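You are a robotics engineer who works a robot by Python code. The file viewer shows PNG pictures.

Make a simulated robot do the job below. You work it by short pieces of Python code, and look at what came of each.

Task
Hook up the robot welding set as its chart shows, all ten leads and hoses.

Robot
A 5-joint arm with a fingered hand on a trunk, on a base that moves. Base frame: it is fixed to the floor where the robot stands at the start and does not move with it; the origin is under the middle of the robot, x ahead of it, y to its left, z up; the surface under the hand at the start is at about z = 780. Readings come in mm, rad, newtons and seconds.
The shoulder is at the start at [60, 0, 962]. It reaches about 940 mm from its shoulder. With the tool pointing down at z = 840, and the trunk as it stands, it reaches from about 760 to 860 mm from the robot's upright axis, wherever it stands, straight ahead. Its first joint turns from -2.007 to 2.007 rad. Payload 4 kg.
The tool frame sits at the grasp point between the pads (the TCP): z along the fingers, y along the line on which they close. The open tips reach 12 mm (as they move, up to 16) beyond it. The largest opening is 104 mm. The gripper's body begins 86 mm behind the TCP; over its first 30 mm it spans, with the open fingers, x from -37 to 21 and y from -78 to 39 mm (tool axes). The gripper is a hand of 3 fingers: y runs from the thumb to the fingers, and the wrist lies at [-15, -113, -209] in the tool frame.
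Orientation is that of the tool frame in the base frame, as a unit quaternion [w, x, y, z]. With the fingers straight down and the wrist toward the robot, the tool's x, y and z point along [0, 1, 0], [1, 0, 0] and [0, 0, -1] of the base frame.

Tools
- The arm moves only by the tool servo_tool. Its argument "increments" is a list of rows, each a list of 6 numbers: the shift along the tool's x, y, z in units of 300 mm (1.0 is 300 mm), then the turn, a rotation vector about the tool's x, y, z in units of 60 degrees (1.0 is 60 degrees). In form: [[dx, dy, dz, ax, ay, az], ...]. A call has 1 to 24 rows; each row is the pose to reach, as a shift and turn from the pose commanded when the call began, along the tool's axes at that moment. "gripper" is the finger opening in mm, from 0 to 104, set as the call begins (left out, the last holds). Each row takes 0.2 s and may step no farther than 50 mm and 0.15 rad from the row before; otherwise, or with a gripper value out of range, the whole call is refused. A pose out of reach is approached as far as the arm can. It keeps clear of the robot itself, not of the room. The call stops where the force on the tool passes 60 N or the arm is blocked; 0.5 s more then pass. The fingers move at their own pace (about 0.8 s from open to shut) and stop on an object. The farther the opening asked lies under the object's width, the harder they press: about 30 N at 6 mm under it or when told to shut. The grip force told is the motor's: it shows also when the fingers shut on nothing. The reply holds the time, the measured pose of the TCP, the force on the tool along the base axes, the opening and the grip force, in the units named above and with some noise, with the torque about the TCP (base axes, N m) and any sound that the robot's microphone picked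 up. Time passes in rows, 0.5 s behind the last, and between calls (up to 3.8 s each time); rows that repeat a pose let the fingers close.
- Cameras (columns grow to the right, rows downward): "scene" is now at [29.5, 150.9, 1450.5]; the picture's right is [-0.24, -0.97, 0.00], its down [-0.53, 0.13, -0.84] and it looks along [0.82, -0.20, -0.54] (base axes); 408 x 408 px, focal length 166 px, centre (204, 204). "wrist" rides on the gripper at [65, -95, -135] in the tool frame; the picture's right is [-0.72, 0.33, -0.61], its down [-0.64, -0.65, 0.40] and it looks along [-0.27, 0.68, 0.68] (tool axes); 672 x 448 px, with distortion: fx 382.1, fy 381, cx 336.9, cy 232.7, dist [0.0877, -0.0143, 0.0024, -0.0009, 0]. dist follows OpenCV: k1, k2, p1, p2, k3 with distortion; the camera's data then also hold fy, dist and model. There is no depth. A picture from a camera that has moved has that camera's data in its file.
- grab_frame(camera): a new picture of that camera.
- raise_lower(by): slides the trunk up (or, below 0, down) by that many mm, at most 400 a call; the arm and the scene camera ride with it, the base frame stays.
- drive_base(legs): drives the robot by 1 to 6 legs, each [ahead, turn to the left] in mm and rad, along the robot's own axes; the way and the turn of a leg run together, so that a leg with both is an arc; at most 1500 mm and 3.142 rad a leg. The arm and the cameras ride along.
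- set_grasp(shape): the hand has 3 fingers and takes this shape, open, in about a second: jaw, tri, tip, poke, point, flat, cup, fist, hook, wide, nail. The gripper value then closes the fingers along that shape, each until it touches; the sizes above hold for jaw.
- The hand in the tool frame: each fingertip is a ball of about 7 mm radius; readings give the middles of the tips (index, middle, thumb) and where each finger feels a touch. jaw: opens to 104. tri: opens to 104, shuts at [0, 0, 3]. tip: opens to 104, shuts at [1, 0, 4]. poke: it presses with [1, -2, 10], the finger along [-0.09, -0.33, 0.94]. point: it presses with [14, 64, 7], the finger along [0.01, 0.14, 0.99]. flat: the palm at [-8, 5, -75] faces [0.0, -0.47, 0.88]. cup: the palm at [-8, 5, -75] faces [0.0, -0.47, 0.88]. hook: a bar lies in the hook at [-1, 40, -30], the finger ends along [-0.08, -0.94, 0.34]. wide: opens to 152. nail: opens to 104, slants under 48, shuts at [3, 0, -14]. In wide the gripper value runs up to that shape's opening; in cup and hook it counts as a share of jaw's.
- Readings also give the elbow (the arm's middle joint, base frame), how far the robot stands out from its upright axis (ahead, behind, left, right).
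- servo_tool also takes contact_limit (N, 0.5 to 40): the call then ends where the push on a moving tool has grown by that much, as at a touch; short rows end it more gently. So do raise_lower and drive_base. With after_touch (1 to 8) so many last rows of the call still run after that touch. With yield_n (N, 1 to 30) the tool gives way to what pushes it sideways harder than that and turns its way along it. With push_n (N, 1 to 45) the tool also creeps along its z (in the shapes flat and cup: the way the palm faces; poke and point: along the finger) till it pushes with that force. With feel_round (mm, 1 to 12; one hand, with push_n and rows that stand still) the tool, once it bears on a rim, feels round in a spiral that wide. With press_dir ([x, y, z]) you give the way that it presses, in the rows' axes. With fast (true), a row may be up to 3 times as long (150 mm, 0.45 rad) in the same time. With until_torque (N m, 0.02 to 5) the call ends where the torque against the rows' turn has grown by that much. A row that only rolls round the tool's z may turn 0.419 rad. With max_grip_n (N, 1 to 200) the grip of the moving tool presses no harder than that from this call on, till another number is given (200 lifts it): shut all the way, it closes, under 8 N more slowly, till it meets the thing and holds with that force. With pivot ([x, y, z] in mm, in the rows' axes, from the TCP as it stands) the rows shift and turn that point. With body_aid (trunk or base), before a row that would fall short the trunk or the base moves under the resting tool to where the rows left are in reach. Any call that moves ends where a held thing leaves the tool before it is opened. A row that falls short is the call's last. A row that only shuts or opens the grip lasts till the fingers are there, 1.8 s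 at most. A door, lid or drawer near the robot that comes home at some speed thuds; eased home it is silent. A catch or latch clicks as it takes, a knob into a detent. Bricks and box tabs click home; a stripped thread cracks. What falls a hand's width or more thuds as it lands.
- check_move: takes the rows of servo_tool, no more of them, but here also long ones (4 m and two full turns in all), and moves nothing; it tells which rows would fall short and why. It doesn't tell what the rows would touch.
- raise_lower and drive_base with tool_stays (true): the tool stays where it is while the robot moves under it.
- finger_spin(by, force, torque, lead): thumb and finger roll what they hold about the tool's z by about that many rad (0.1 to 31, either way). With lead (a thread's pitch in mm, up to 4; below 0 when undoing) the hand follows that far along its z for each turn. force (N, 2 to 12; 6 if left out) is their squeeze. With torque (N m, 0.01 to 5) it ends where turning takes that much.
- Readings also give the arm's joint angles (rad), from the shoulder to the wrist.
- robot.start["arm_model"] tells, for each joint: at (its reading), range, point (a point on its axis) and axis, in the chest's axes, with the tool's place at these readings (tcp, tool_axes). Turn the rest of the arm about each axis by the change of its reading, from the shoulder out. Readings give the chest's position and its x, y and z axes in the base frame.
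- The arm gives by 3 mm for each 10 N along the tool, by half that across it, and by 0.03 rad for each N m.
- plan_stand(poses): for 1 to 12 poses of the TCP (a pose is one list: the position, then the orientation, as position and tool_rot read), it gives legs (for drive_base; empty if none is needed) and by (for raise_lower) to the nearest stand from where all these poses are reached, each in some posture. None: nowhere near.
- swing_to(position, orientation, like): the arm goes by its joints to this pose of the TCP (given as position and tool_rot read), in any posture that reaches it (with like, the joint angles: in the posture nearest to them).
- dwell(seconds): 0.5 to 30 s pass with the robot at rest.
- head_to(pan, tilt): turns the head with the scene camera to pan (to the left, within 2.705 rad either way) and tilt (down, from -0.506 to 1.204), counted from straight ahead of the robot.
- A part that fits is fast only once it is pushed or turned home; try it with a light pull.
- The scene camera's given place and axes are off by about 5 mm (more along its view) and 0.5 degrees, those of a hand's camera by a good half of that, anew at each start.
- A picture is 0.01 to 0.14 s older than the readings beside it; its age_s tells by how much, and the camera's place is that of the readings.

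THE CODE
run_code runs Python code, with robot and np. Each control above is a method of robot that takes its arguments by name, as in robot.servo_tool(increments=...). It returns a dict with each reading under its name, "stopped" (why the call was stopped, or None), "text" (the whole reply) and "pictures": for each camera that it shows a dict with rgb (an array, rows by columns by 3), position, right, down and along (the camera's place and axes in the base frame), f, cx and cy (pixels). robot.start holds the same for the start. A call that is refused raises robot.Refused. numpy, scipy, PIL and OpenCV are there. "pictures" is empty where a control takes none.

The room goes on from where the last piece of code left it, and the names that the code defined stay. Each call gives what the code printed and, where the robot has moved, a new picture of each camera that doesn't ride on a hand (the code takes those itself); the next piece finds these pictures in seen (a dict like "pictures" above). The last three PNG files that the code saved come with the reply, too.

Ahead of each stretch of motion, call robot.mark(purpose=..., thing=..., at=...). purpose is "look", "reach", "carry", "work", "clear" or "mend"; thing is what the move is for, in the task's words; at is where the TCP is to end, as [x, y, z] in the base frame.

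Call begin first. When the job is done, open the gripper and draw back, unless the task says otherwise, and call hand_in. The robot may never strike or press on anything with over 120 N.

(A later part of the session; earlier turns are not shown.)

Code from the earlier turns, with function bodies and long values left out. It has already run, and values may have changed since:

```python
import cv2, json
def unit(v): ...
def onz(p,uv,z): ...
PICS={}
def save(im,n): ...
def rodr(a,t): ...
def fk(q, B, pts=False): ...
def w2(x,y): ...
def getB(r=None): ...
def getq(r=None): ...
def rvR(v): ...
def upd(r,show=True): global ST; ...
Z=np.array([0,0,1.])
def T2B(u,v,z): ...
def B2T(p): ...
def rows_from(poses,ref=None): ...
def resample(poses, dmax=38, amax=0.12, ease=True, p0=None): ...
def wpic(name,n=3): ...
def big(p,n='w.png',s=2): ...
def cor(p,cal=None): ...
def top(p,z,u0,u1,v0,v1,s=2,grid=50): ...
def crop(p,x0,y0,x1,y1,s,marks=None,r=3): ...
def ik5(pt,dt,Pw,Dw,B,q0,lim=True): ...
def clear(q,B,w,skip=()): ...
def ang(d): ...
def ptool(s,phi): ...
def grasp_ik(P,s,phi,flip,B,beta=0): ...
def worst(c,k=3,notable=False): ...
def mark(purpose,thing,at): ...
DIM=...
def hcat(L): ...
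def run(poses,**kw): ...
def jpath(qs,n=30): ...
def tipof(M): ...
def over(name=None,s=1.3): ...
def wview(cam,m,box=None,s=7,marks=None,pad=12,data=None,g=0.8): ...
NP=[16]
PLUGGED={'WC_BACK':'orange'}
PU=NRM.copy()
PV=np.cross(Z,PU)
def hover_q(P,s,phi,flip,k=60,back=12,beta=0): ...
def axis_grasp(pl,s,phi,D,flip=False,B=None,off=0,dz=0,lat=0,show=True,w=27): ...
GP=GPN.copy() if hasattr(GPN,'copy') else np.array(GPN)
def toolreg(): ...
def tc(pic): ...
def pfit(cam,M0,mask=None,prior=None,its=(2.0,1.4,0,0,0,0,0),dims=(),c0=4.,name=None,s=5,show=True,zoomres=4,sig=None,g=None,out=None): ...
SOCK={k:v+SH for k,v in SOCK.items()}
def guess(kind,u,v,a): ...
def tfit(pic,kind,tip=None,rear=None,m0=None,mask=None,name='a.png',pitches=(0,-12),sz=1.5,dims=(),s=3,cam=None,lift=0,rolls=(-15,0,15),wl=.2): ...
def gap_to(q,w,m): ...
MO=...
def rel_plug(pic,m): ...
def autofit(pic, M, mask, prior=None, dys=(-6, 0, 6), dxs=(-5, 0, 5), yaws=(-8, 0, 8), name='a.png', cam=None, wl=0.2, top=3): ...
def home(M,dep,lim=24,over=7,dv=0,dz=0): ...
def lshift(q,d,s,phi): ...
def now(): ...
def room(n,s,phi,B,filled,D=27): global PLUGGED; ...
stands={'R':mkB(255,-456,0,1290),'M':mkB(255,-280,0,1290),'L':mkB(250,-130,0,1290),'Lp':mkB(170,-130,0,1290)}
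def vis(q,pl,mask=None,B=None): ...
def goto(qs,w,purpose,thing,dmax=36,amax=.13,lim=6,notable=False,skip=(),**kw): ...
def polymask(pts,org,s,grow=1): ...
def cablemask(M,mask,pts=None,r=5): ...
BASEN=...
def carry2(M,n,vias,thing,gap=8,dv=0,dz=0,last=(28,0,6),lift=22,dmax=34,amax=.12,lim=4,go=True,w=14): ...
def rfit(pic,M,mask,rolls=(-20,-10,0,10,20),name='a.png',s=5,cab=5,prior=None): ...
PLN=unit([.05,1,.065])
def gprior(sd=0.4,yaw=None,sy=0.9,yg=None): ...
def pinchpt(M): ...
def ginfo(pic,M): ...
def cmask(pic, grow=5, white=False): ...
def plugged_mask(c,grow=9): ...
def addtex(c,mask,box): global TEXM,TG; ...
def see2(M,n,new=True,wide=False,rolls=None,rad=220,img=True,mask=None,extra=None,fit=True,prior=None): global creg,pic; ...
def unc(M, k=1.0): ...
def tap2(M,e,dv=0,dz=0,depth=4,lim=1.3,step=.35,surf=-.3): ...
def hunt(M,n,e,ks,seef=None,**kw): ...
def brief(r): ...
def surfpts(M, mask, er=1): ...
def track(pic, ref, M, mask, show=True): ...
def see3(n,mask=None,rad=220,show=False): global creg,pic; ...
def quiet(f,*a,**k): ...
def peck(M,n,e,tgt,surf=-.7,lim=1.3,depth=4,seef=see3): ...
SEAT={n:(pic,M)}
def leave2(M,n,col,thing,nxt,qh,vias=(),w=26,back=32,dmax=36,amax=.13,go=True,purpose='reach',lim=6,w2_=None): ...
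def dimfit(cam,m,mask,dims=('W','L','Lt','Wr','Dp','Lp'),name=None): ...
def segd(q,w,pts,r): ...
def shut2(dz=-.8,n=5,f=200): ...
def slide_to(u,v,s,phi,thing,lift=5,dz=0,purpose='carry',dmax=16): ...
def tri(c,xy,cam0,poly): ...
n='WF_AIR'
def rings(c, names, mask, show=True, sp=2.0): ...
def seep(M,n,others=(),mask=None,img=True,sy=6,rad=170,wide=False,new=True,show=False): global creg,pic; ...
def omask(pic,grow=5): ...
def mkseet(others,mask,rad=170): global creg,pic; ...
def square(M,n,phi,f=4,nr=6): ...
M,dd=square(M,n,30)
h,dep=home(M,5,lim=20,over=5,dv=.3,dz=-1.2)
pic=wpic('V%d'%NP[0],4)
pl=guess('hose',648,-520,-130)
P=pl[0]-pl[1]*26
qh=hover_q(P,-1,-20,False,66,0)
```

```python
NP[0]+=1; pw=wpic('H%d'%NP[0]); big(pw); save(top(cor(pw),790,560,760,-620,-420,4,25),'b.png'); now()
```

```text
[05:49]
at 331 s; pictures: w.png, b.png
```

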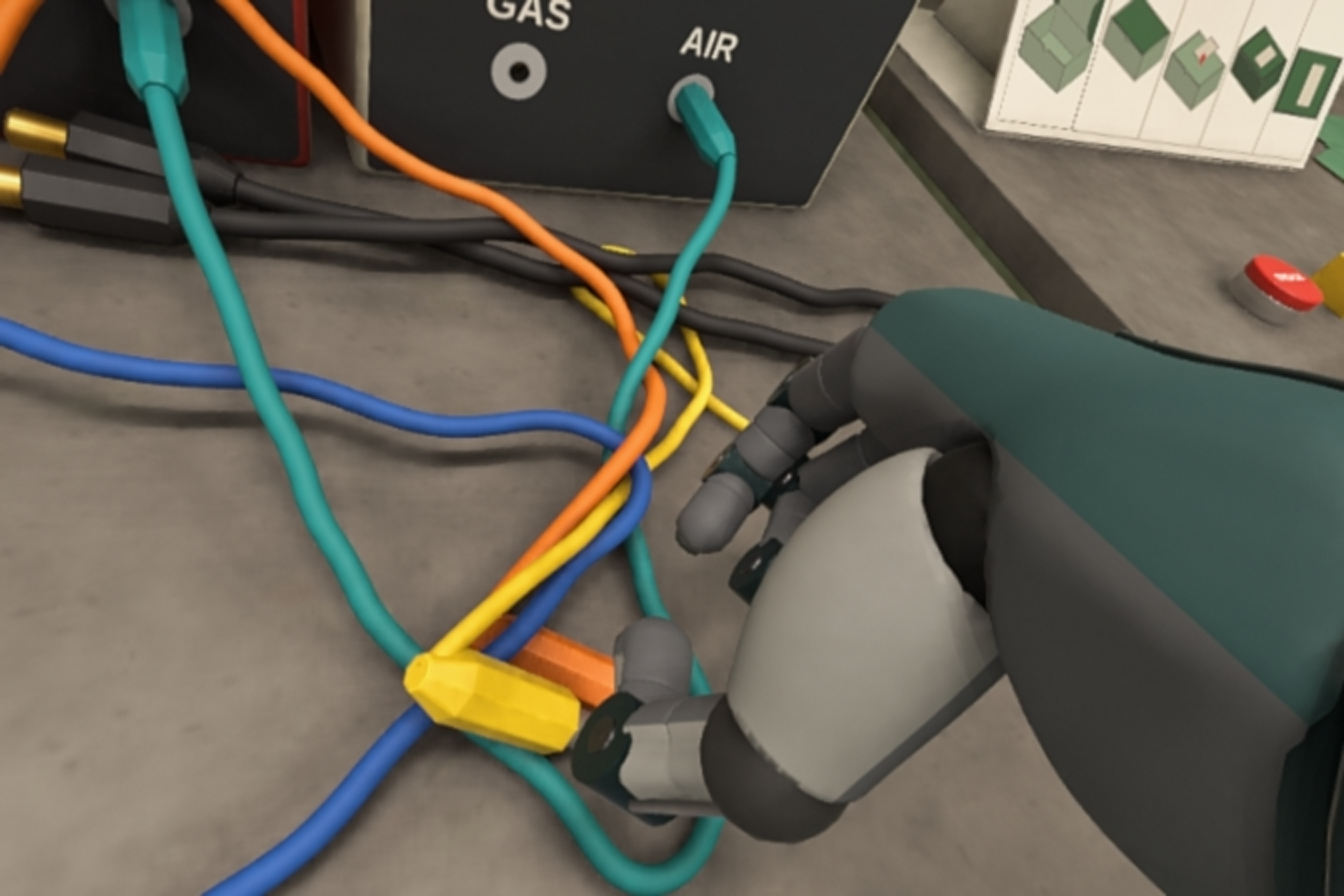

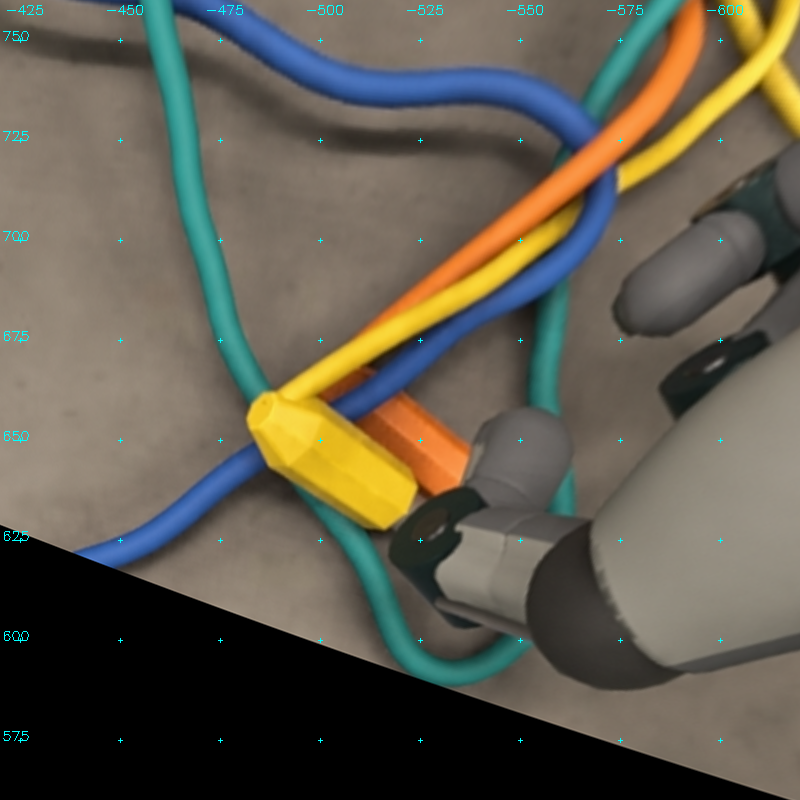

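```python
c=cor(pw); best=[]
for zt,zr in ((786,803),(790,797),(787,810),(795,805)):
    a,b=onz(c,[w2(568,730)],zt+2)[0],onz(c,[w2(418,676)],zr)[0]; d=unit(a-b); m0=((a+b)/2+d*23.1,d,unit(Z-d*d[2]),DIM['ctl'])
    for ro in (-15,0,15):
        m=(m0[0],m0[1],rodr(d,np.radians(ro))@m0[2],m0[3]); m,cost=pfit(c,m,MO,its=(2.5,2,1.4,1,0,0,0,0),show=False); best.append((cost,m))
best.sort(key=lambda x:x[0])
def desc(m): return 'mid %s ang %.1f pitch %.1f tip %s tail %s'%(B2T(m[0]-m[1]*20).round(1),ang(m[1]),np.degrees(np.arcsin(m[1][2])),B2T(tipof(m)).round(0),B2T(m[0]-m[1]*46).round(0))
for cost,m in best[:5]: print(round(cost,2),desc(m))
y1,cost=pfit(c,best[0][1],MO,its=(0,)*5,name='a.png',s=4); print(desc(y1))
S=over(); 
for up in (['WF_CRASH'],['RB_SENSOR']):
  for n_ in ('WF_HOT','WF_GAS','RB_GAS'):
    for s,phi in((-1,18),(-1,28),(1,30)):
        o=[]
        for sn,B_ in stands.items():
            e_,c_,yt=room(n_,s,phi,B_,up); c_=[x for x in c_ if x[0] in up]; o.append('%s:%s'%(sn,'far' if e_>.5 else c_[0][1] if c_ else '-'))
        print(up,n_,s,phi,o)
```

```text
0.74 mid [ 638.8 -500.   806. ] ang -106.2 pitch -37.5 tip [ 632. -524.  787.] tail [ 645. -480.  822.]
0.74 mid [ 638.8 -500.   806. ] ang -106.2 pitch -37.5 tip [ 632. -524.  787.] tail [ 645. -480.  822.]
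0.8 mid [ 638.9 -500.2  805.6] ang -106.5 pitch -37.3 tip [ 632. -524.  787.] tail [ 645. -480.  821.]
0.87 mid [ 638.5 -500.6  805.9] ang -108.0 pitch -34.8 tip [ 631. -525.  788.] tail [ 645. -480.  821.]
0.91 mid [ 638.3 -500.8  806. ] ang -108.9 pitch -33.5 tip [ 630. -526.  789.] tail [ 645. -480.  820.]
pfit x [-0.01 -0.    0.02  0.01  0.03  0.02] last [0. 0. 0.] sd [0.36 0.26 0.23] cost 0.738
mid [ 638.9 -500.   806. ] ang -106.3 pitch -37.5 tip [ 632. -524.  787.] tail [ 645. -480.  822.]
['WF_CRASH'] WF_HOT -1 18 ['R:-', 'M:-', 'L:-', 'Lp:-']
['WF_CRASH'] WF_HOT -1 28 ['R:-', 'M:-', 'L:-', 'Lp:-']
['WF_CRASH'] WF_HOT 1 30 ['R:-', 'M:-', 'L:-', 'Lp:-']
['WF_CRASH'] WF_GAS -1 18 ['R:17.6', 'M:20.6', 'L:23.5', 'Lp:22.9']
['WF_CRASH'] WF_GAS -1 28 ['R:18.2', 'M:22.7', 'L:27.4', 'Lp:26.4']
['WF_CRASH'] WF_GAS 1 30 ['R:3.6', 'M:4.0', 'L:6.0', 'Lp:5.2']
['WF_CRASH'] RB_GAS -1 18 ['R:-', 'M:-', 'L:-', 'Lp:far']
['WF_CRASH'] RB_GAS -1 28 ['R:-', 'M:-', 'L:-', 'Lp:far']
['WF_CRASH'] RB_GAS 1 30 ['R:-', 'M:-', 'L:-', 'Lp:-']
['RB_SENSOR'] WF_HOT -1 18 ['R:-', 'M:-', 'L:-', 'Lp:-']
['RB_SENSOR'] WF_HOT -1 28 ['R:-', 'M:-', 'L:-', 'Lp:-']
['RB_SENSOR'] WF_HOT 1 30 ['R:-', 'M:-', 'L:-', 'Lp:-']
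['RB_SENSOR'] WF_GAS -1 18 ['R:-', 'M:-', 'L:-', 'Lp:-']
['RB_SENSOR'] WF_GAS -1 28 ['R:-', 'M:-', 'L:-', 'Lp:-']
['RB_SENSOR'] WF_GAS 1 30 ['R:-', 'M:-', 'L:-', 'Lp:-']
['RB_SENSOR'] RB_GAS -1 18 ['R:-18.2', 'M:-15.0', 'L:-10.9', 'Lp:far']
['RB_SENSOR'] RB_GAS -1 28 ['R:-7.4', 'M:-2.8', 'L:0.7', 'Lp:far']
['RB_SENSOR'] RB_GAS 1 30 ['R:6.4', 'M:2.5', 'L:0.3', 'Lp:1.4']
at 331 s; pictures: a.png, o2.png
```

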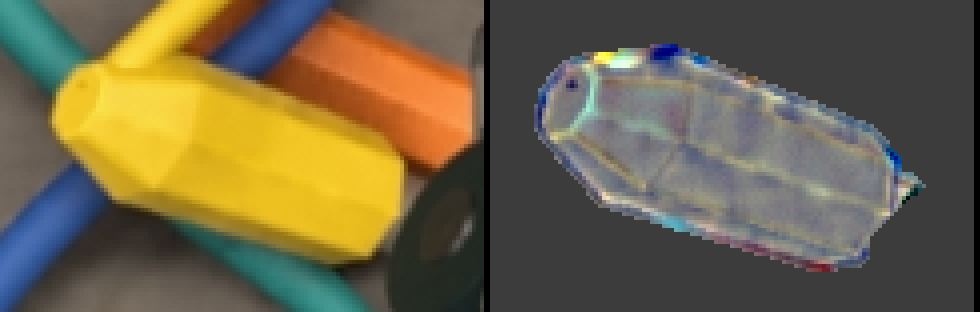

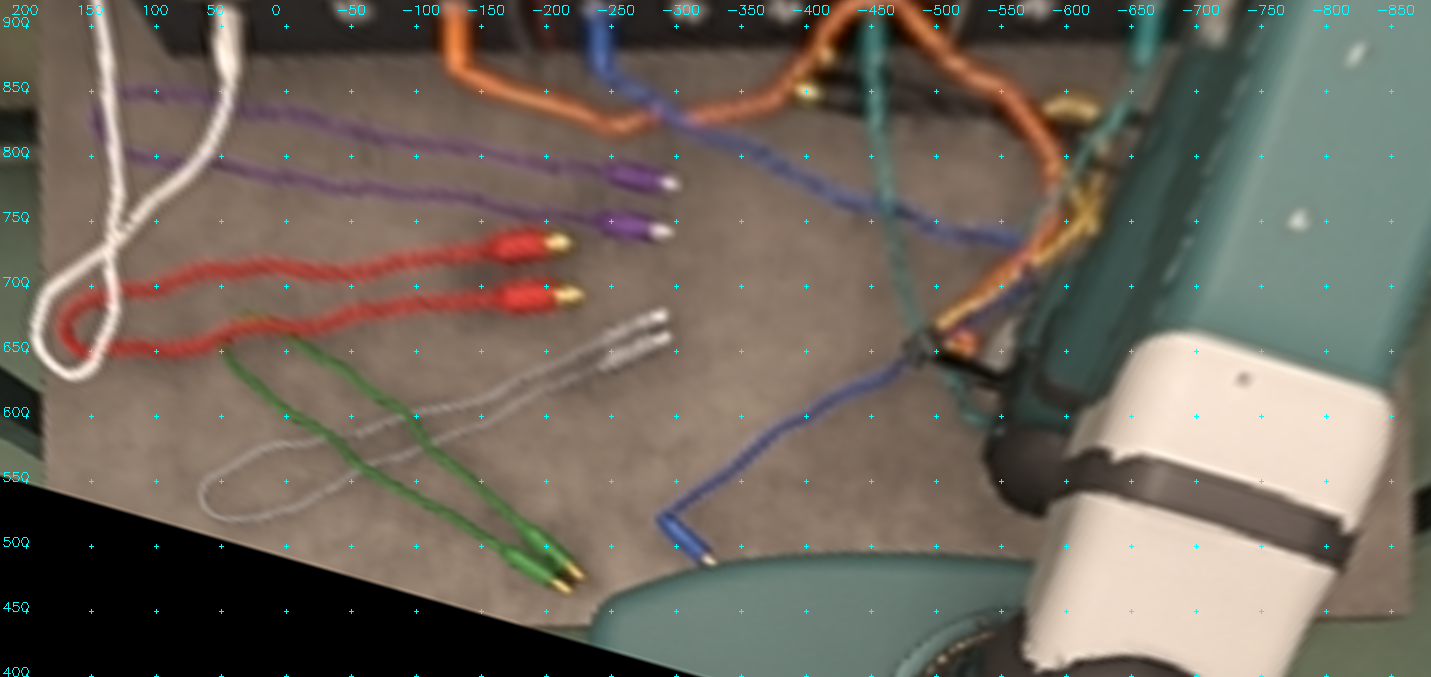

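```python
def atz(c,xy,z): return tuple(B2T(onz(c,[w2(*xy)],z)[0]).round(0))
ycord=[tuple(B2T(y1[0]-y1[1]*46)),atz(c,(520,585),810),atz(c,(620,497),794)]
blue=[atz(c,(300,830),786),atz(c,(410,718),795),atz(c,(510,640),800),atz(c,(620,530),800)]
teal2=[atz(c,(330,550),792),atz(c,(410,650),784),atz(c,(530,765),784),atz(c,(650,875),784)]
print(ycord,blue,teal2)
oA=tfit(pw,'hose',(680,720),(470,620),mask=MO*(omask(pw,1)==0).astype(np.uint8)|0,name=None) if False else None
a,b=onz(c,[w2(612,685)],787.3)[0],onz(c,[w2(510,640)],787.3)[0]; d=unit(a-b); oA=(b+d*34,d,Z,DIM['hose']); print(desc(oA))
for D in (18,24,29):
  for ph in (-25,-10,5,18):
    q,P=axis_grasp(y1,-1,ph,D,show=False,w=23); p,R_=fk(q,getB()); err=np.linalg.norm(p+R_@GP-P)
    print(D,ph,'e',round(err,1),'q',q.round(2),'ytilt',round(np.degrees(np.arcsin(R_[2,1]))),'table',worst(clear(q,getB(),23),1)[0][1:],'own',gap_to(q,23,y1),'cord',segd(q,23,ycord,2.6),'blue',segd(q,23,blue,3.6),'teal',segd(q,23,teal2,3.6),'or',gap_to(q,23,oA))
```

```text
[(np.float64(644.6401688370337), np.float64(-480.2193722661178), np.float64(821.8229289585311)), (np.float64(667.0), np.float64(-511.0), np.float64(810.0)), (np.float64(700.0), np.float64(-557.0), np.float64(794.0))] [(np.float64(629.0), np.float64(-456.0), np.float64(786.0)), (np.float64(644.0), np.float64(-481.0), np.float64(795.0)), (np.float64(656.0), np.float64(-508.0), np.float64(800.0)), (np.float64(684.0), np.float64(-550.0), np.float64(800.0))] [(np.float64(697.0), np.float64(-470.0), np.float64(792.0)), (np.float64(666.0), np.float64(-486.0), np.float64(784.0)), (np.float64(628.0), np.float64(-509.0), np.float64(784.0)), (np.float64(594.0), np.float64(-531.0), np.float64(784.0))]
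mid [ 652.8 -522.2  787.3] ang -128.9 pitch 0.0 tip [ 630. -550.  787.] tail [ 669. -502.  787.]
18 -25 e 72.4 q [ 0.03  1.94  1.75 -2.    0.96] ytilt 22 table (-19.7, 27) own (-18.4, 36) cord (-14.8, 41) blue (-14.4, 23) teal (-8.5, 17) or (-6.5, 22)
18 -10 e 40.9 q [ 0.09  1.87  1.91 -2.    0.77] ytilt 26 table (-6.8, 27) own (-8.1, 12) cord (-8.4, 19) blue (-11.6, 29) teal (4.1, 14) or (3.3, 17)
18 5 e 9.3 q [ 0.16  1.82  2.03 -2.    0.6 ] ytilt 28 table (1.4, 27) own (-1.6, 14) cord (-5.3, 0) blue (0.0, 24) teal (9.4, 24) or (10.4, 0)
18 18 e 0.0 q [ 0.18  1.65  2.18 -1.76  0.42] ytilt 20 table (9.9, 27) own (2.0, 24) cord (0.2, 1) blue (0.6, 0) teal (10.3, 24) or (9.8, 0)
24 -25 e 70.7 q [ 0.02  1.92  1.78 -2.    0.96] ytilt 22 table (-14.2, 27) own (-18.7, 36) cord (-14.3, 41) blue (-10.8, 36) teal (-9.2, 17) or (-0.1, 22)
24 -10 e 39.4 q [ 0.08  1.85  1.93 -2.    0.78] ytilt 25 table (-2.2, 27) own (-8.7, 13) cord (-8.0, 20) blue (-6.4, 29) teal (8.4, 0) or (8.9, 17)
24 5 e 7.7 q [ 0.15  1.8   2.04 -2.    0.6 ] ytilt 28 table (5.6, 27) own (-0.4, 14) cord (-7.2, 0) blue (-0.5, 24) teal (14.1, 24) or (14.8, 0)
24 18 e 0.0 q [ 0.16  1.63  2.2  -1.73  0.42] ytilt 19 table (14.2, 27) own (2.1, 24) cord (-3.4, 0) blue (3.5, 0) teal (15.3, 24) or (13.5, 0)
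29 -25 e 69.3 q [ 0.01  1.91  1.8  -2.    0.96] ytilt 22 table (-9.7, 27) own (-18.4, 36) cord (-12.3, 23) blue (-7.8, 36) teal (-5.0, 17) or (4.4, 36)
29 -10 e 38.1 q [ 0.07  1.84  1.95 -2.    0.78] ytilt 25 table (1.6, 27) own (-9.9, 13) cord (-6.1, 20) blue (-1.7, 29) teal (11.4, 0) or (13.4, 19)
29 5 e 6.5 q [ 0.14  1.79  2.06 -2.    0.6 ] ytilt 28 table (9.1, 27) own (0.7, 14) cord (-5.8, 0) blue (0.7, 24) teal (18.1, 24) or (18.6, 0)
29 18 e 0.0 q [ 0.15  1.61  2.21 -1.71  0.42] ytilt 19 table (17.8, 27) own (2.0, 24) cord (-5.7, 0) blue (7.0, 0) teal (19.5, 24) or (16.7, 0)
at 331 s; pictures: none, as the robot has not moved
```

```python
def back_z(q,k,pt_): 
    B=getB(); p,R=fk(q,B); return ik5(GP,pt_,p+R@GP-R[:,2]*k,R@pt_,B,q)[0]
for D in (19,21,23):
  for ph in (20,26,32):
    q,P=axis_grasp(y1,-1,ph,D,show=False,w=22); p,R_=fk(q,getB()); Q=[back_z(q,k,ptool(-1,ph)[0]) for k in (0,5,10,15,20,30)]
    print(D,ph,'q',q.round(2),'ytilt',round(np.degrees(np.arcsin(R_[2,1]))),'table',worst(clear(q,getB(),22),1)[0][1:],'own',min(gap_to(x,22,y1) for x in Q),'cord',[segd(x,22,ycord,2.6)[0] for x in Q],'blue',segd(q,22,blue,3.6),'room',room('WF_CRASH',-1,ph,getB(),list(PLUGGED),D=D)[1])
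```

```text
19 20 q [ 0.17  1.61  2.21 -1.69  0.39] ytilt 18 table (12.4, 24) own (1.5, 24) cord [-1.5, 1.8, 5.2, 9.2, 13.4, 22.3] blue (-0.0, 0) room [('WF', 3.3, 19), ('chart', 39.7, 38)]
19 26 q [ 0.16  1.49  2.26 -1.46  0.28] ytilt 11 table (14.6, 24) own (1.5, 24) cord [-5.5, -1.6, 1.5, 5.1, 9.3, 18.2] blue (-2.6, 0) room [('WF', 5.6, 19), ('chart', 48.5, 38)]
19 32 q [ 0.16  1.37  2.28 -1.2   0.15] ytilt 2 table (17.2, 24) own (1.6, 24) cord [-8.0, -7.0, -2.8, 0.3, 4.4, 13.5] blue (-5.1, 0) room [('WF', 8.0, 19), ('chart', 57.4, 38)]
21 20 q [ 0.17  1.6   2.21 -1.68  0.39] ytilt 18 table (13.8, 24) own (1.6, 24) cord [-2.1, 0.7, 4.4, 8.6, 12.9, 22.0] blue (0.9, 0) room [('WF', 5.3, 19), ('chart', 41.7, 38)]
21 26 q [ 0.16  1.48  2.26 -1.45  0.28] ytilt 11 table (15.9, 24) own (1.6, 24) cord [-6.3, -2.3, 0.6, 4.6, 9.0, 18.1] blue (-1.4, 0) room [('WF', 7.6, 19), ('chart', 50.5, 38)]
21 32 q [ 0.15  1.36  2.28 -1.19  0.15] ytilt 2 table (18.5, 24) own (1.6, 24) cord [-9.3, -6.8, -3.7, 0.0, 4.4, 13.8] blue (-3.6, 0) room [('WF', 10.0, 19), ('chart', 59.3, 38)]
23 20 q [ 0.16  1.59  2.22 -1.67  0.39] ytilt 17 table (15.1, 24) own (1.6, 24) cord [-3.3, -0.3, 3.7, 8.0, 12.5, 21.7] blue (2.1, 0) room [('WF', 7.3, 19), ('chart', 43.7, 38)]
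23 26 q [ 0.16  1.47  2.27 -1.44  0.28] ytilt 10 table (17.2, 24) own (1.6, 24) cord [-6.7, -3.5, 0.0, 4.3, 8.8, 18.1] blue (0.1, 0) room [('WF', 9.6, 19), ('chart', 52.5, 38)]
23 32 q [ 0.15  1.35  2.28 -1.18  0.15] ytilt 2 table (19.8, 24) own (1.6, 24) cord [-9.3, -6.4, -4.2, -0.1, 4.6, 14.1] blue (-2.0, 0) room [('WF', 12.0, 19), ('chart', 61.3, 38)]
at 331 s; pictures: none, as the robot has not moved
```

```python
ph=21; qg,P=axis_grasp(y1,-1,ph,22,w=22); q1=back_z(qg,24,ptool(-1,ph)[0]); PWa=pw
P_,Q=jpath([q1]); print(min(gap_to(x,23,y1) for x in Q),min(segd(x,23,ycord,2.6) for x in Q))
qm=lshift((getq()+q1)/2,Z*8,-1,-20); P_,Q=jpath([qm,q1]); print(min(gap_to(x,23,y1) for x in Q),min(segd(x,23,ycord,2.6) for x in Q))
if min(gap_to(x,23,y1) for x in Q)>6: goto([qm,q1],23,'reach','yellow lead plug',dmax=20,amax=.09)
```

```text
phi 21 e 0.0 q [ 0.16  1.58  2.23 -1.64  0.37] ytilt 16.4 tips [[655.0, -507.0, 812.0], [624.0, -490.0, 803.0]] [('table', 14.7, 24), ('WF_AIR', 172.7, 6)]
(11.8, 24) (15.8, 0)
(10.3, 24) (13.9, 0)
Traceback (most recent call last):
  File "code237", line 4, in <module>
    if min(gap_to(x,23,y1) for x in Q)>6: goto([qm,q1],23,'reach','yellow lead plug',dmax=20,amax=.09)
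       ^^^^^^^^^^^^^^^^^^^^^^^^^^^^^^^^^
TypeError: '>' not supported between instances of 'tuple' and 'int'
at 331 s; pictures: none, as the robot has not moved
```

```python
NP[0]+=1; pw=wpic('H%d'%NP[0]); save(crop(pw,200,200,450,448,4),'w.png'); c=cor(pw)
y2=autofit(pw,y1,MO,cam=c,dys=(-3,3),dxs=(-2,2),yaws=(-4,4)); print(desc(y1)); print(desc(y2)); rel_plug(pw,y2)
```

```text
costs [np.float64(0.94), np.float64(1.29), np.float64(1.65)] 0.88
mid [ 638.9 -500.   806. ] ang -106.3 pitch -37.5 tip [ 632. -524.  787.] tail [ 645. -480.  822.]
mid [ 638.3 -500.8  806.1] ang -108.7 pitch -33.7 tip [ 630. -525.  789.] tail [ 645. -480.  821.]
   A [  9.  -22.7  35.6] D 19.5 phi 15.1 yaw 17.7 tip [-18.8 -12.3  43.6]
at 331 s; pictures: w.png, a.png
```

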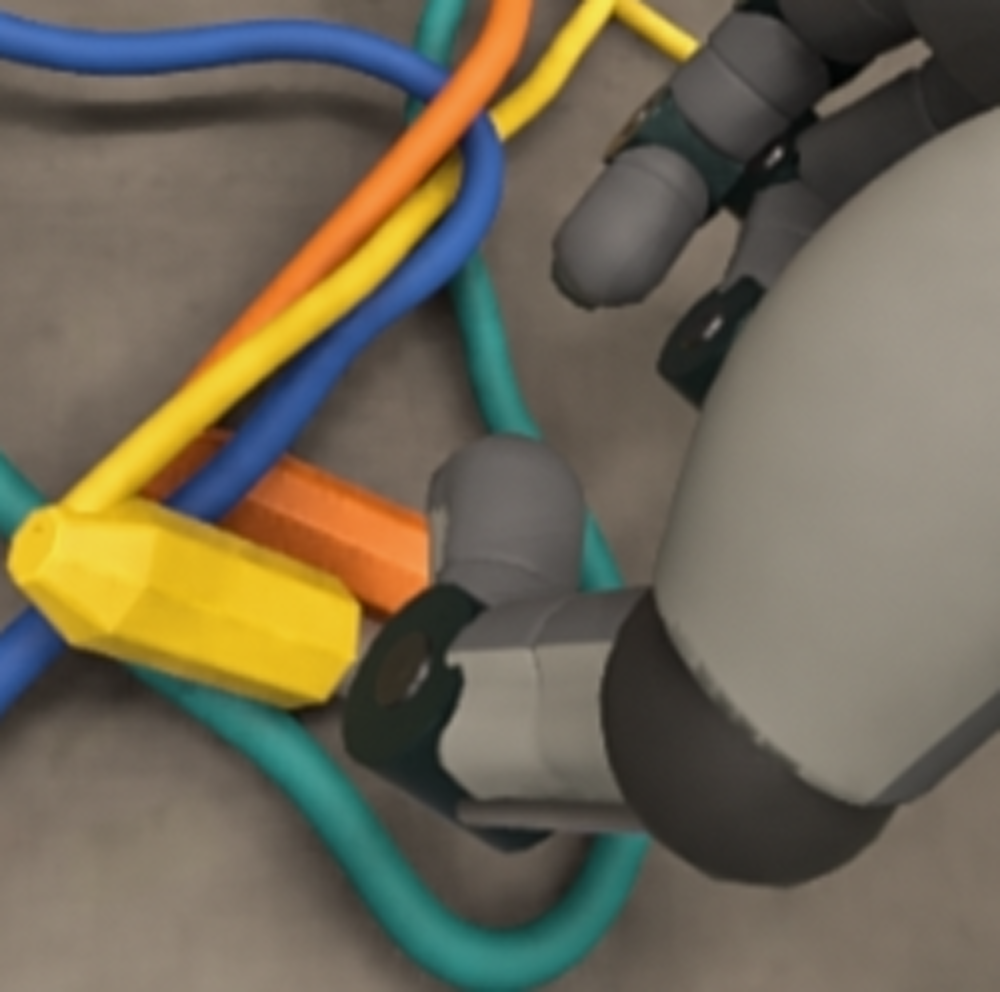

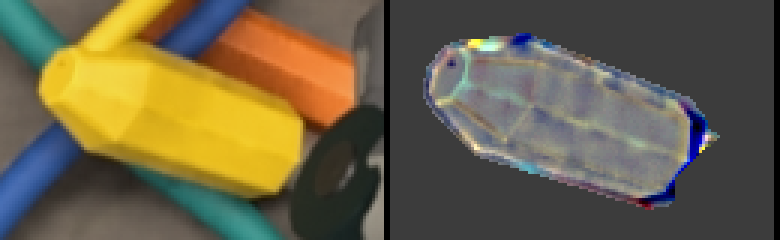

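```python
goto([qm,q1],23,'reach','yellow lead plug',dmax=20,amax=.09)
```

```text
path [('table', 36.1, (24, 60)), ('WF_AIR', 179.6, (4, 44)), ('RB_AIR', 182.0, (6, 0))]
t 332.5 stop None T [ 634.8 -500.6  814.6] F [-0.7  0.3  0.4] w 24.5 ff 0.0 q [ 0.18  1.55  2.3  -1.71  0.37]
at 332 s; pictures: scene
```

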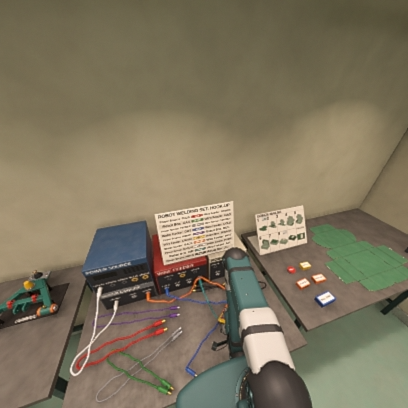

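```python
NP[0]+=1; pw=wpic('H%d'%NP[0]); save(crop(pw,200,200,450,448,4),'w.png'); c=cor(pw)
y2=autofit(pw,y1,MO,cam=c,dys=(-3,3),dxs=(-2,2),yaws=(-4,4)); print(desc(y1)); print(desc(y2)); rel_plug(pw,y2)
```

```text
costs [np.float64(1.49), np.float64(1.66), np.float64(1.96)] 1.47
mid [ 638.9 -500.   806. ] ang -106.3 pitch -37.5 tip [ 632. -524.  787.] tail [ 645. -480.  822.]
mid [ 639.9 -498.5  806.9] ang -105.4 pitch -35.8 tip [ 633. -523.  789.] tail [ 646. -478.  822.]
   A [10.6  0.4  7.4] D 29.5 phi 19.7 yaw -0.3 tip [-27.8   1.3  21.1]
at 332 s; pictures: w.png, a.png
```

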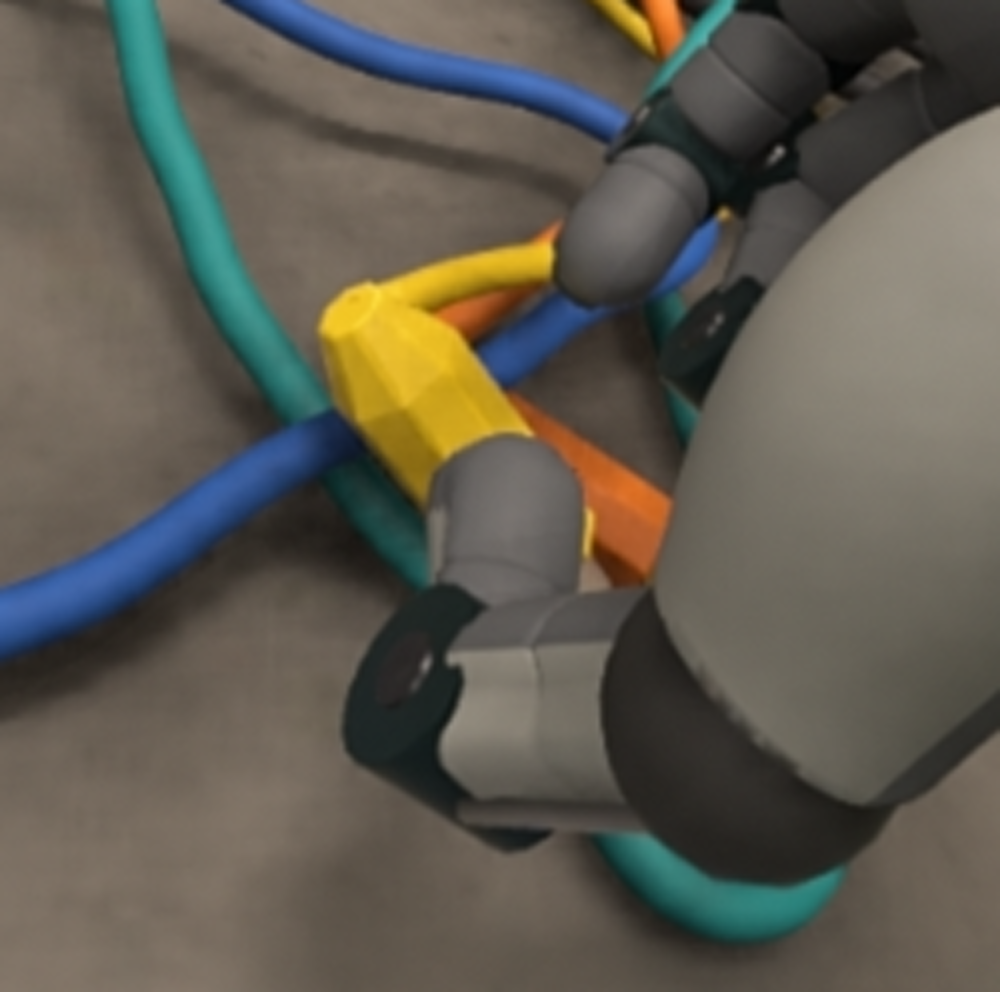

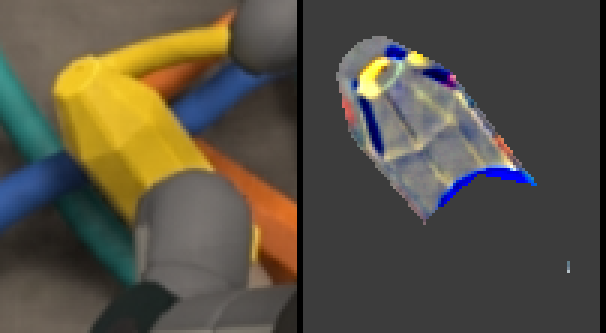

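```python
MO24=polymask([(428,590),(428,480),(460,447),(510,434),(555,450),(581,490),(584,592),(655,590),(655,830),(510,855),(345,740),(360,680),(400,620)],(200,200),4)*polymask([(553,260),(565,220),(620,150),(650,100),(720,0),(900,0),(700,220),(660,280),(615,308),(575,295)],(200,200),4)*BASEN*MO
cm=polymask([(385,275),(460,255),(560,238),(560,290),(470,292),(425,315)],(200,200),4)
res=[]
for dz in (-4,0,4):
    v_=unit(y1[0]-PWa['position']); m=(y1[0]+v_*dz,)+y1[1:]; m,cost=pfit(c,m,MO24*cm,its=(2.5,2,1.4,1,0,0,0,0),show=False,name='a.png',s=4); res.append((cost,m)); print(round(cost,2),desc(m))
y2=min(res,key=lambda x:x[0])[1]; save(hcat([wview(c,y1,box=(260,250,380,370),s=5),wview(c,y2,box=(260,250,380,370),s=5)]),'b.png')
```

```text
1.27 mid [ 641.5 -501.7  803.8] ang -113.6 pitch -30.7 tip [ 631. -526.  788.] tail [ 650. -481.  817.]
0.78 mid [ 638.4 -500.4  805.8] ang -103.1 pitch -37.0 tip [ 633. -525.  787.] tail [ 643. -480.  821.]
0.78 mid [ 639.1 -500.7  805.4] ang -102.6 pitch -36.9 tip [ 634. -525.  787.] tail [ 644. -480.  821.]
at 332 s; pictures: a.png, b.png
```

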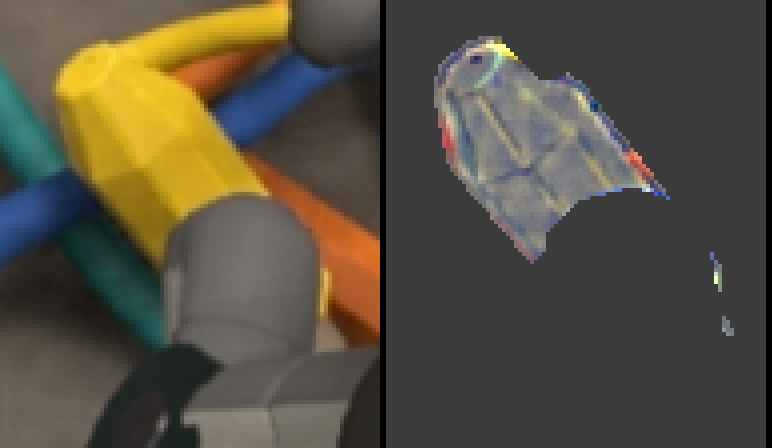

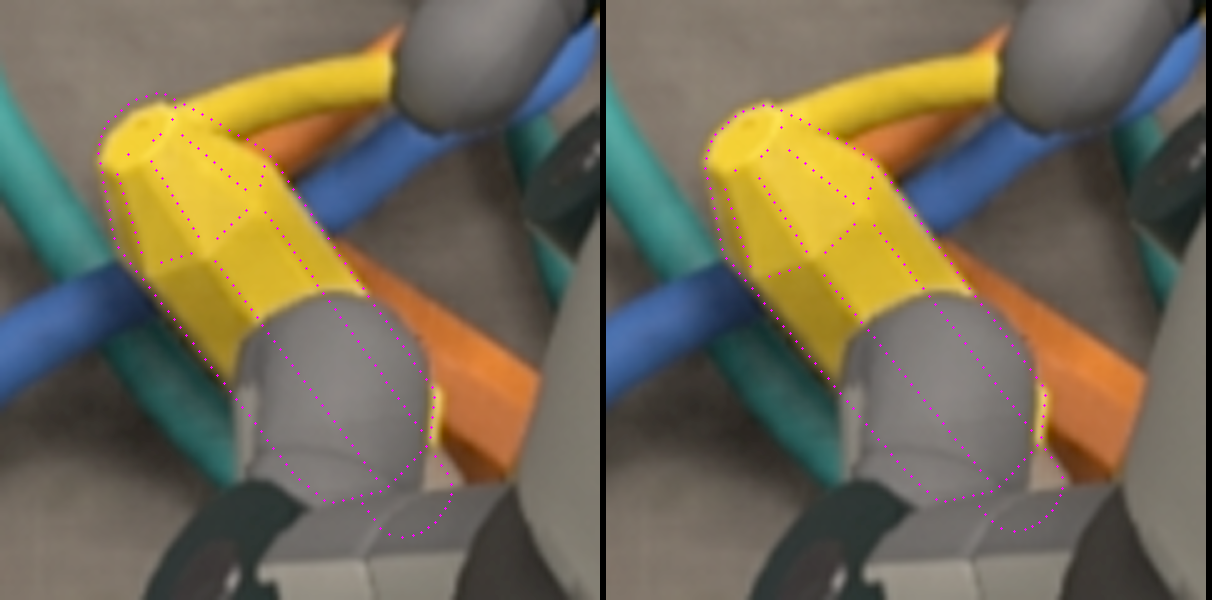

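```python
y1=(y2[0]*.6+y1[0]*.4,unit(y2[1]*.6+y1[1]*.4),y2[2],y2[3]); qg,P=axis_grasp(y1,-1,ph,22.5,w=23,dz=-.5)
P_,Q=jpath([back_z(qg,10,ptool(-1,ph)[0]),qg]); mark('reach','yellow lead plug',fk(qg,getB())[0]); run(resample(P_,6,.05),contact_limit=2.5)
NP[0]+=1; pw=wpic('H%d'%NP[0]); save(crop(pw,230,200,430,420,4),'w.png'); c=cor(pw)
y2=autofit(pw,y1,MO24,cam=c,dys=(-3,3),dxs=(-2,2),yaws=(-4,4)); print(desc(y1)); print(desc(y2)); Mt=rel_plug(pw,y2)
```

```text
phi 21 e 0.0 q [ 0.16  1.6   2.21 -1.69  0.36] ytilt 18.5 tips [[655.0, -507.0, 812.0], [623.0, -490.0, 802.0]] [('table', 13.6, 27), ('WF_AIR', 173.3, 5)]
t 334.1 stop None T [ 644.  -501.8  793.7] F [-0.3  0.5 -0.4] w 23.3 ff 0.0 q [ 0.17  1.61  2.21 -1.7   0.37]
   costs [np.float64(1.98), np.float64(2.06), np.float64(2.08)] 1.81
mid [ 638.6 -500.3  805.9] ang -104.4 pitch -37.2 tip [ 632. -524.  787.] tail [ 644. -480.  822.]
mid [ 641.1 -496.4  802.4] ang -92.5 pitch -35.9 tip [ 640. -522.  784.] tail [ 642. -475.  818.]
   A [ 4.9 -1.3 -9.4] D 20.3 phi 23.9 yaw 8.2 tip [-23.4   3.8   3.4]
at 334 s; pictures: scene, w.png, a.png
```

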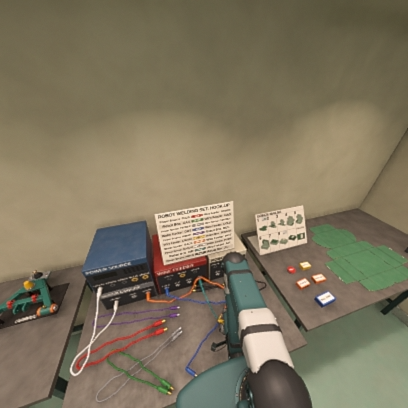

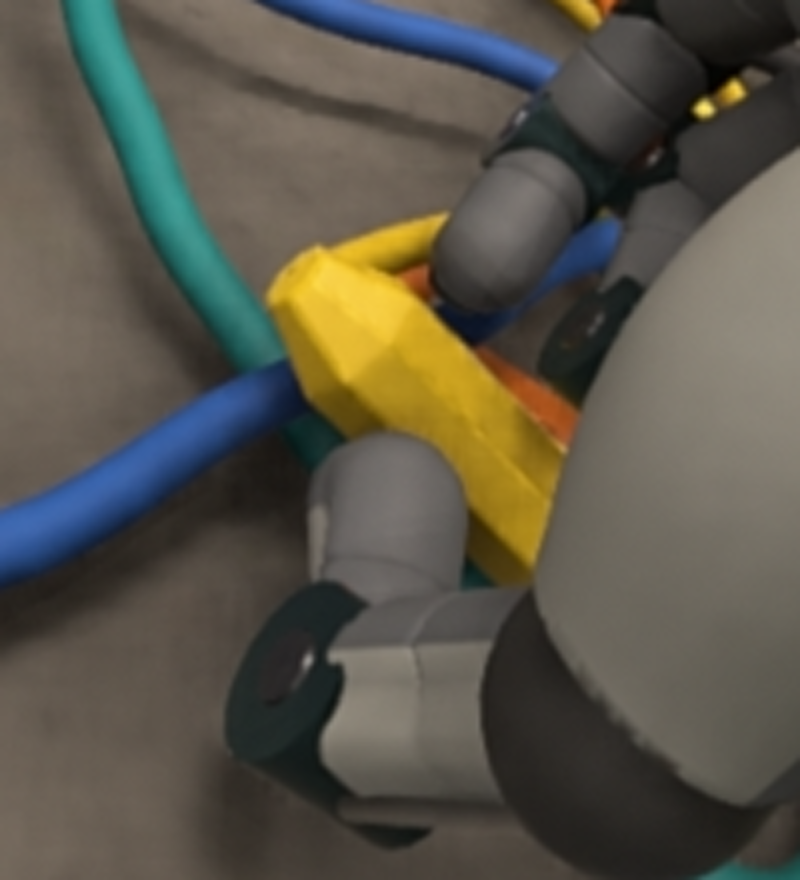

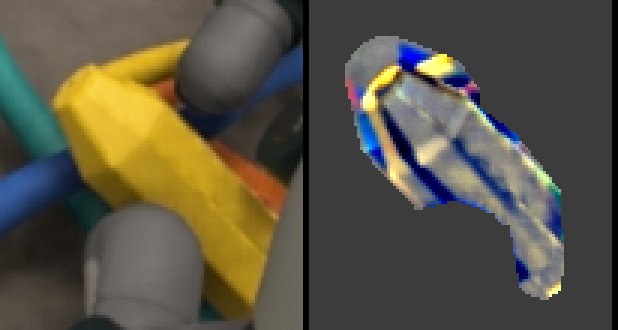

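```python
cm=polymask([(330,245),(380,218),(450,205),(450,250),(400,272),(385,275)],(230,200),4)
def multi(c,mask,tail_xy,front_xy,kind,ztails,zfronts,L=40,prior=None,rolls=(-15,0,15),name='a.png',k=4):
    res=[]; D=DIM[kind]
    for zr in ztails:
      for zf in zfronts:
        b,a=onz(c,[np.array(tail_xy)],zr)[0],onz(c,[np.array(front_xy)],zf)[0]; d=unit(a-b)
        for ro in rolls:
            m=(b+d*(D['L']+D['Lt']),d,rodr(d,np.radians(ro))@unit(Z-d*d[2]),D); m,cost=pfit(c,m,mask,prior=prior,its=(2,1.4,1,0,0,0,0),show=False); res.append((cost,m))
    res.sort(key=lambda x:x[0])
    for cost,m in res[:k]: print(round(cost,2),desc(m))
    m,cost=pfit(c,res[0][1],mask,prior=prior,its=(0,)*6,show=False,name=name,s=4); print('best',round(cost,2),desc(m)); return m
y2=multi(c,MO24*cm,(230+295/4,200+275/4),(230+540/4,200+520/4),'ctl',(808,814,820),(792,797)); Mt=rel_plug(pw,y2)
```

```text
0.93 mid [ 635.7 -501.7  801. ] ang -113.6 pitch -23.4 tip [ 624. -528.  789.] tail [ 645. -480.  811.]
0.94 mid [ 635.7 -501.6  801.1] ang -113.4 pitch -23.5 tip [ 624. -528.  789.] tail [ 645. -480.  811.]
0.95 mid [ 636.2 -501.9  800.7] ang -113.3 pitch -23.5 tip [ 625. -528.  788.] tail [ 646. -480.  811.]
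0.95 mid [ 635.4 -501.6  801.3] ang -113.8 pitch -23.2 tip [ 624. -528.  789.] tail [ 645. -480.  811.]
best 0.94 mid [ 636.4 -502.   800.6] ang -113.1 pitch -23.6 tip [ 625. -528.  788.] tail [ 646. -480.  811.]
   A [  3.2  -2.9 -10.9] D 25.7 phi 5.6 yaw -4.3 tip [-33.7  -4.1  -7.3]
at 334 s; pictures: a.png
```

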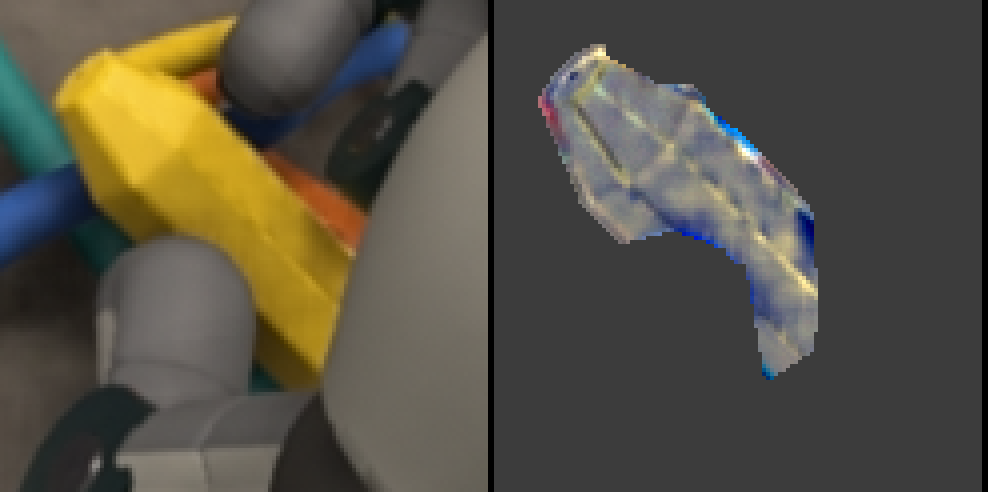

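```python
ycord=[tuple(B2T(y2[0]-y2[1]*46)),(667,-511,802),(700,-557,793)]
for D in (22,25,28):
  for ph_ in (6,12,18):
    q,P=axis_grasp(y2,-1,ph_,D,show=False,w=22); p,R_=fk(q,getB())
    print(D,ph_,'q',q.round(2),'ytilt',round(np.degrees(np.arcsin(R_[2,1]))),'table',worst(clear(q,getB(),22),1)[0][1:],'own',gap_to(q,22,y2),'cord',segd(q,22,ycord,2.6),'blue',segd(q,22,blue,3.6),'teal',segd(q,22,teal2,3.6),'or',gap_to(q,22,oA))
q=getq(); print('now',segd(q,23,ycord,2.6),segd(q,23,blue,3.6))
```

```text
22 6 q [ 0.17  1.59  2.21 -1.63  0.38] ytilt 16 table (9.1, 24) own (1.5, 24) cord (0.4, 0) blue (-4.3, 0) teal (10.1, 24) or (5.6, 0)
22 12 q [ 0.17  1.44  2.26 -1.32  0.3 ] ytilt 5 table (12.2, 24) own (1.5, 24) cord (-3.8, 1) blue (-7.8, 0) teal (11.4, 0) or (2.5, 0)
22 18 q [ 0.16  1.3   2.26 -0.96  0.19] ytilt -6 table (11.4, 0) own (1.5, 24) cord (-8.1, 2) blue (-9.9, 0) teal (7.7, 0) or (-0.5, 0)
25 6 q [ 0.16  1.57  2.22 -1.61  0.39] ytilt 15 table (10.6, 24) own (1.5, 24) cord (-1.8, 0) blue (-3.8, 0) teal (12.3, 24) or (6.8, 0)
25 12 q [ 0.16  1.42  2.27 -1.3   0.3 ] ytilt 5 table (13.7, 24) own (1.5, 24) cord (-5.2, 1) blue (-7.0, 0) teal (11.4, 0) or (3.7, 0)
25 18 q [ 0.15  1.29  2.25 -0.94  0.2 ] ytilt -7 table (12.4, 0) own (1.5, 24) cord (-9.3, 1) blue (-9.4, 0) teal (7.6, 0) or (0.9, 0)
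28 6 q [ 0.15  1.56  2.23 -1.59  0.39] ytilt 14 table (12.0, 24) own (1.6, 24) cord (-3.9, 0) blue (-2.5, 0) teal (14.4, 24) or (8.0, 0)
28 12 q [ 0.15  1.41  2.27 -1.28  0.31] ytilt 4 table (15.1, 24) own (1.6, 24) cord (-5.9, 0) blue (-5.2, 0) teal (11.5, 0) or (4.9, 0)
28 18 q [ 0.14  1.28  2.25 -0.92  0.2 ] ytilt -7 table (13.4, 0) own (1.6, 24) cord (-8.8, 1) blue (-7.1, 0) teal (7.7, 0) or (2.3, 0)
now (2.3, 0) (1.6, 0)
at 334 s; pictures: none, as the robot has not moved
```

```python
d_=np.array([0.3,-1.8,3.8])/300; r=upd(robot.servo_tool(increments=[list(d_*.5)+[0,0,0],list(d_)+[0,0,0]],contact_limit=3),False); brief(r)
NP[0]+=1; pw=wpic('H%d'%NP[0]); c=cor(pw); cm=polymask([(330,235),(380,208),(450,195),(460,250),(400,272),(385,275)],(230,200),4)
y3=y2
for its in ((2.5,2,1.4,1,0,0),(0,)*5): y3,cost=pfit(c,y3,MO24*cm,its=its,show=False,name='a.png',s=4)
print(cost,desc(y3)); Mt=rel_plug(pw,y3); A=pinchpt(Mt)
if A[2]<-12 and abs(A[1]+.8)<4: shut2(0); NP[0]+=1; pw=wpic('G%d'%NP[0],5)
save(crop(pw,230,200,430,420,4),'w.png')
```

```text
t 335.0 stop None T [ 644.  -499.1  789.5] F [-0.4 -0.2  0.6] w 22.2 ff 0.1 q [ 0.17  1.62  2.2  -1.69  0.37]
0.8834760441052522 mid [ 637.9 -502.1  799.7] ang -115.7 pitch -17.4 tip [ 625. -529.  790.] tail [ 649. -480.  807.]
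   A [  2.7   0.4 -12.8] D 25.7 phi -1.3 yaw -5.1 tip [-34.3  -1.  -13.6]
t 336.7 stop None T [ 643.9 -499.1  789.6] F [-0.6  1.6  1. ] w 9.4 ff 29.5 q [ 0.17  1.62  2.2  -1.69  0.37]
    touch: [[2.4, 7.4, -13.9], -, [3.2, -8.6, -16.2]]
at 337 s; pictures: scene, a.png, w.png
```

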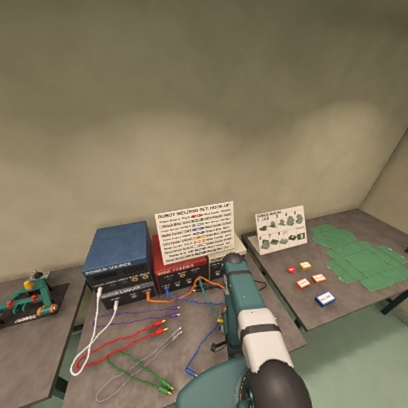

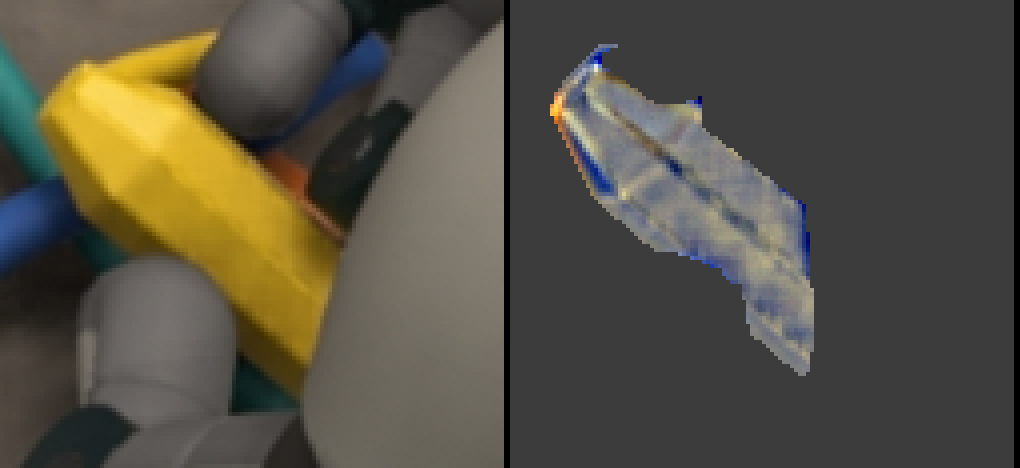

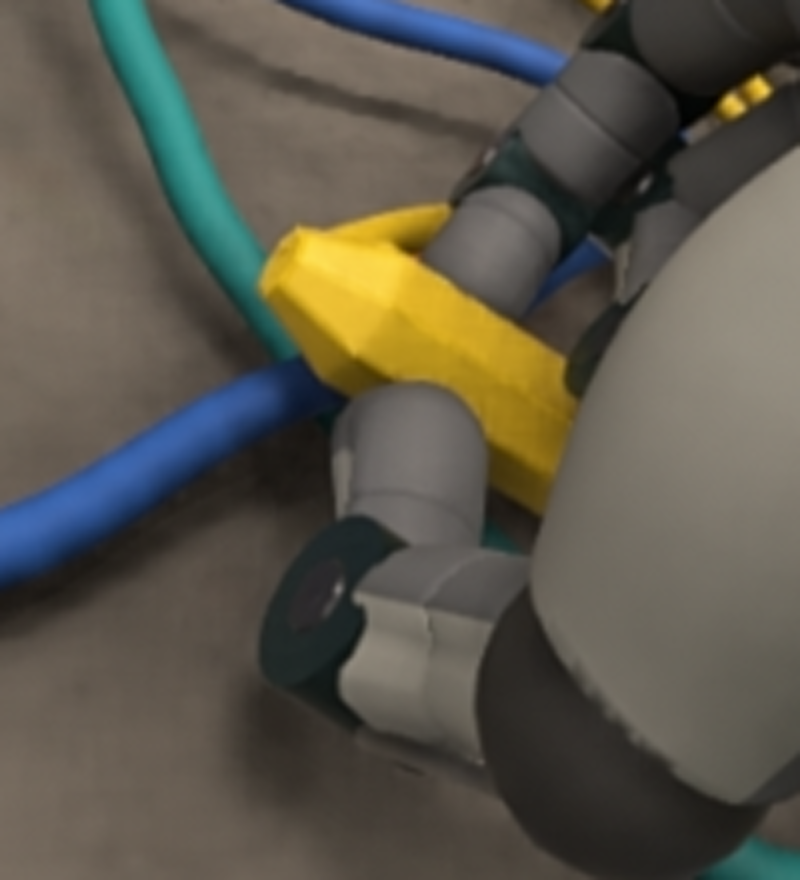

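```python
def thumbmask(pic):
    # thumb tip outline, shifted to where the thumb stands in this picture
    g=lambda p:cv2.GaussianBlur(p['rgb'],(0,0),.7).astype(np.float32); T=g(THREF); x0,y0,x1,y1=THBOX; lab=cv2.cvtColor(cv2.GaussianBlur(pic['rgb'],(0,0),.7),cv2.COLOR_RGB2LAB).astype(float)
    r=cv2.matchTemplate(g(pic).mean(2)[y0-16:y1+12,x0-14:x1+16],T.mean(2)[y0:y1,x0:x1],cv2.TM_CCOEFF_NORMED); dy,dx=np.unravel_index(r.argmax(),r.shape); return dx-14,dy-16,r.max()
THREF=PICS['G67'] if 'G67' in PICS else None; print([k for k in PICS if k[0]=='G'])
TIPY=polymask([(335,520),(333,430),(360,395),(405,381),(450,390),(478,420),(487,470),(485,545),(530,555),(530,800),(400,770),(262,660),(285,570)],(230,200),4)
cm=polymask([(320,225),(380,205),(450,195),(455,240),(415,255),(395,243)],(230,200),4); mk_=TIPY*BASEN*cm
M=Mt
for its in ((3,2.5,2,1.4,1,0),(0,)*6): M,cost=pfit(tc(pw),M,mk_,prior=gprior(),its=its,show=False,name='a.png',s=4)
print(cost); ginfo(pw,M)
for ph_ in (-5,10,30):
    print(grasp_ik(T2B(600,-640,788.5),-1,ph_,False,getB()))
```

```text
['G26', 'G41', 'G42', 'G52', 'G53', 'G67', 'G68', 'G81', 'G82', 'G83', 'G84', 'G98']
0.9309472290789405
   A [  2.8  -1.  -16.4] D 22.5 phi -3.3 yaw 2.8 tip [-30.8   2.5 -18.4]
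(array([ 0.59 ,  1.38 ,  2.206, -1.095,  0.144]), np.float64(2.7605860769748993e-13), np.float64(-132.71700325426696))
(array([ 0.554,  1.37 ,  2.206, -1.101, -0.285]), np.float64(5.109116500467201e-13), np.float64(-111.08043089475356))
(array([ 0.508,  1.453,  2.206, -1.324, -0.765]), np.float64(7.274075180750445e-13), np.float64(-87.88441706914224))
at 337 s; pictures: a.png
```

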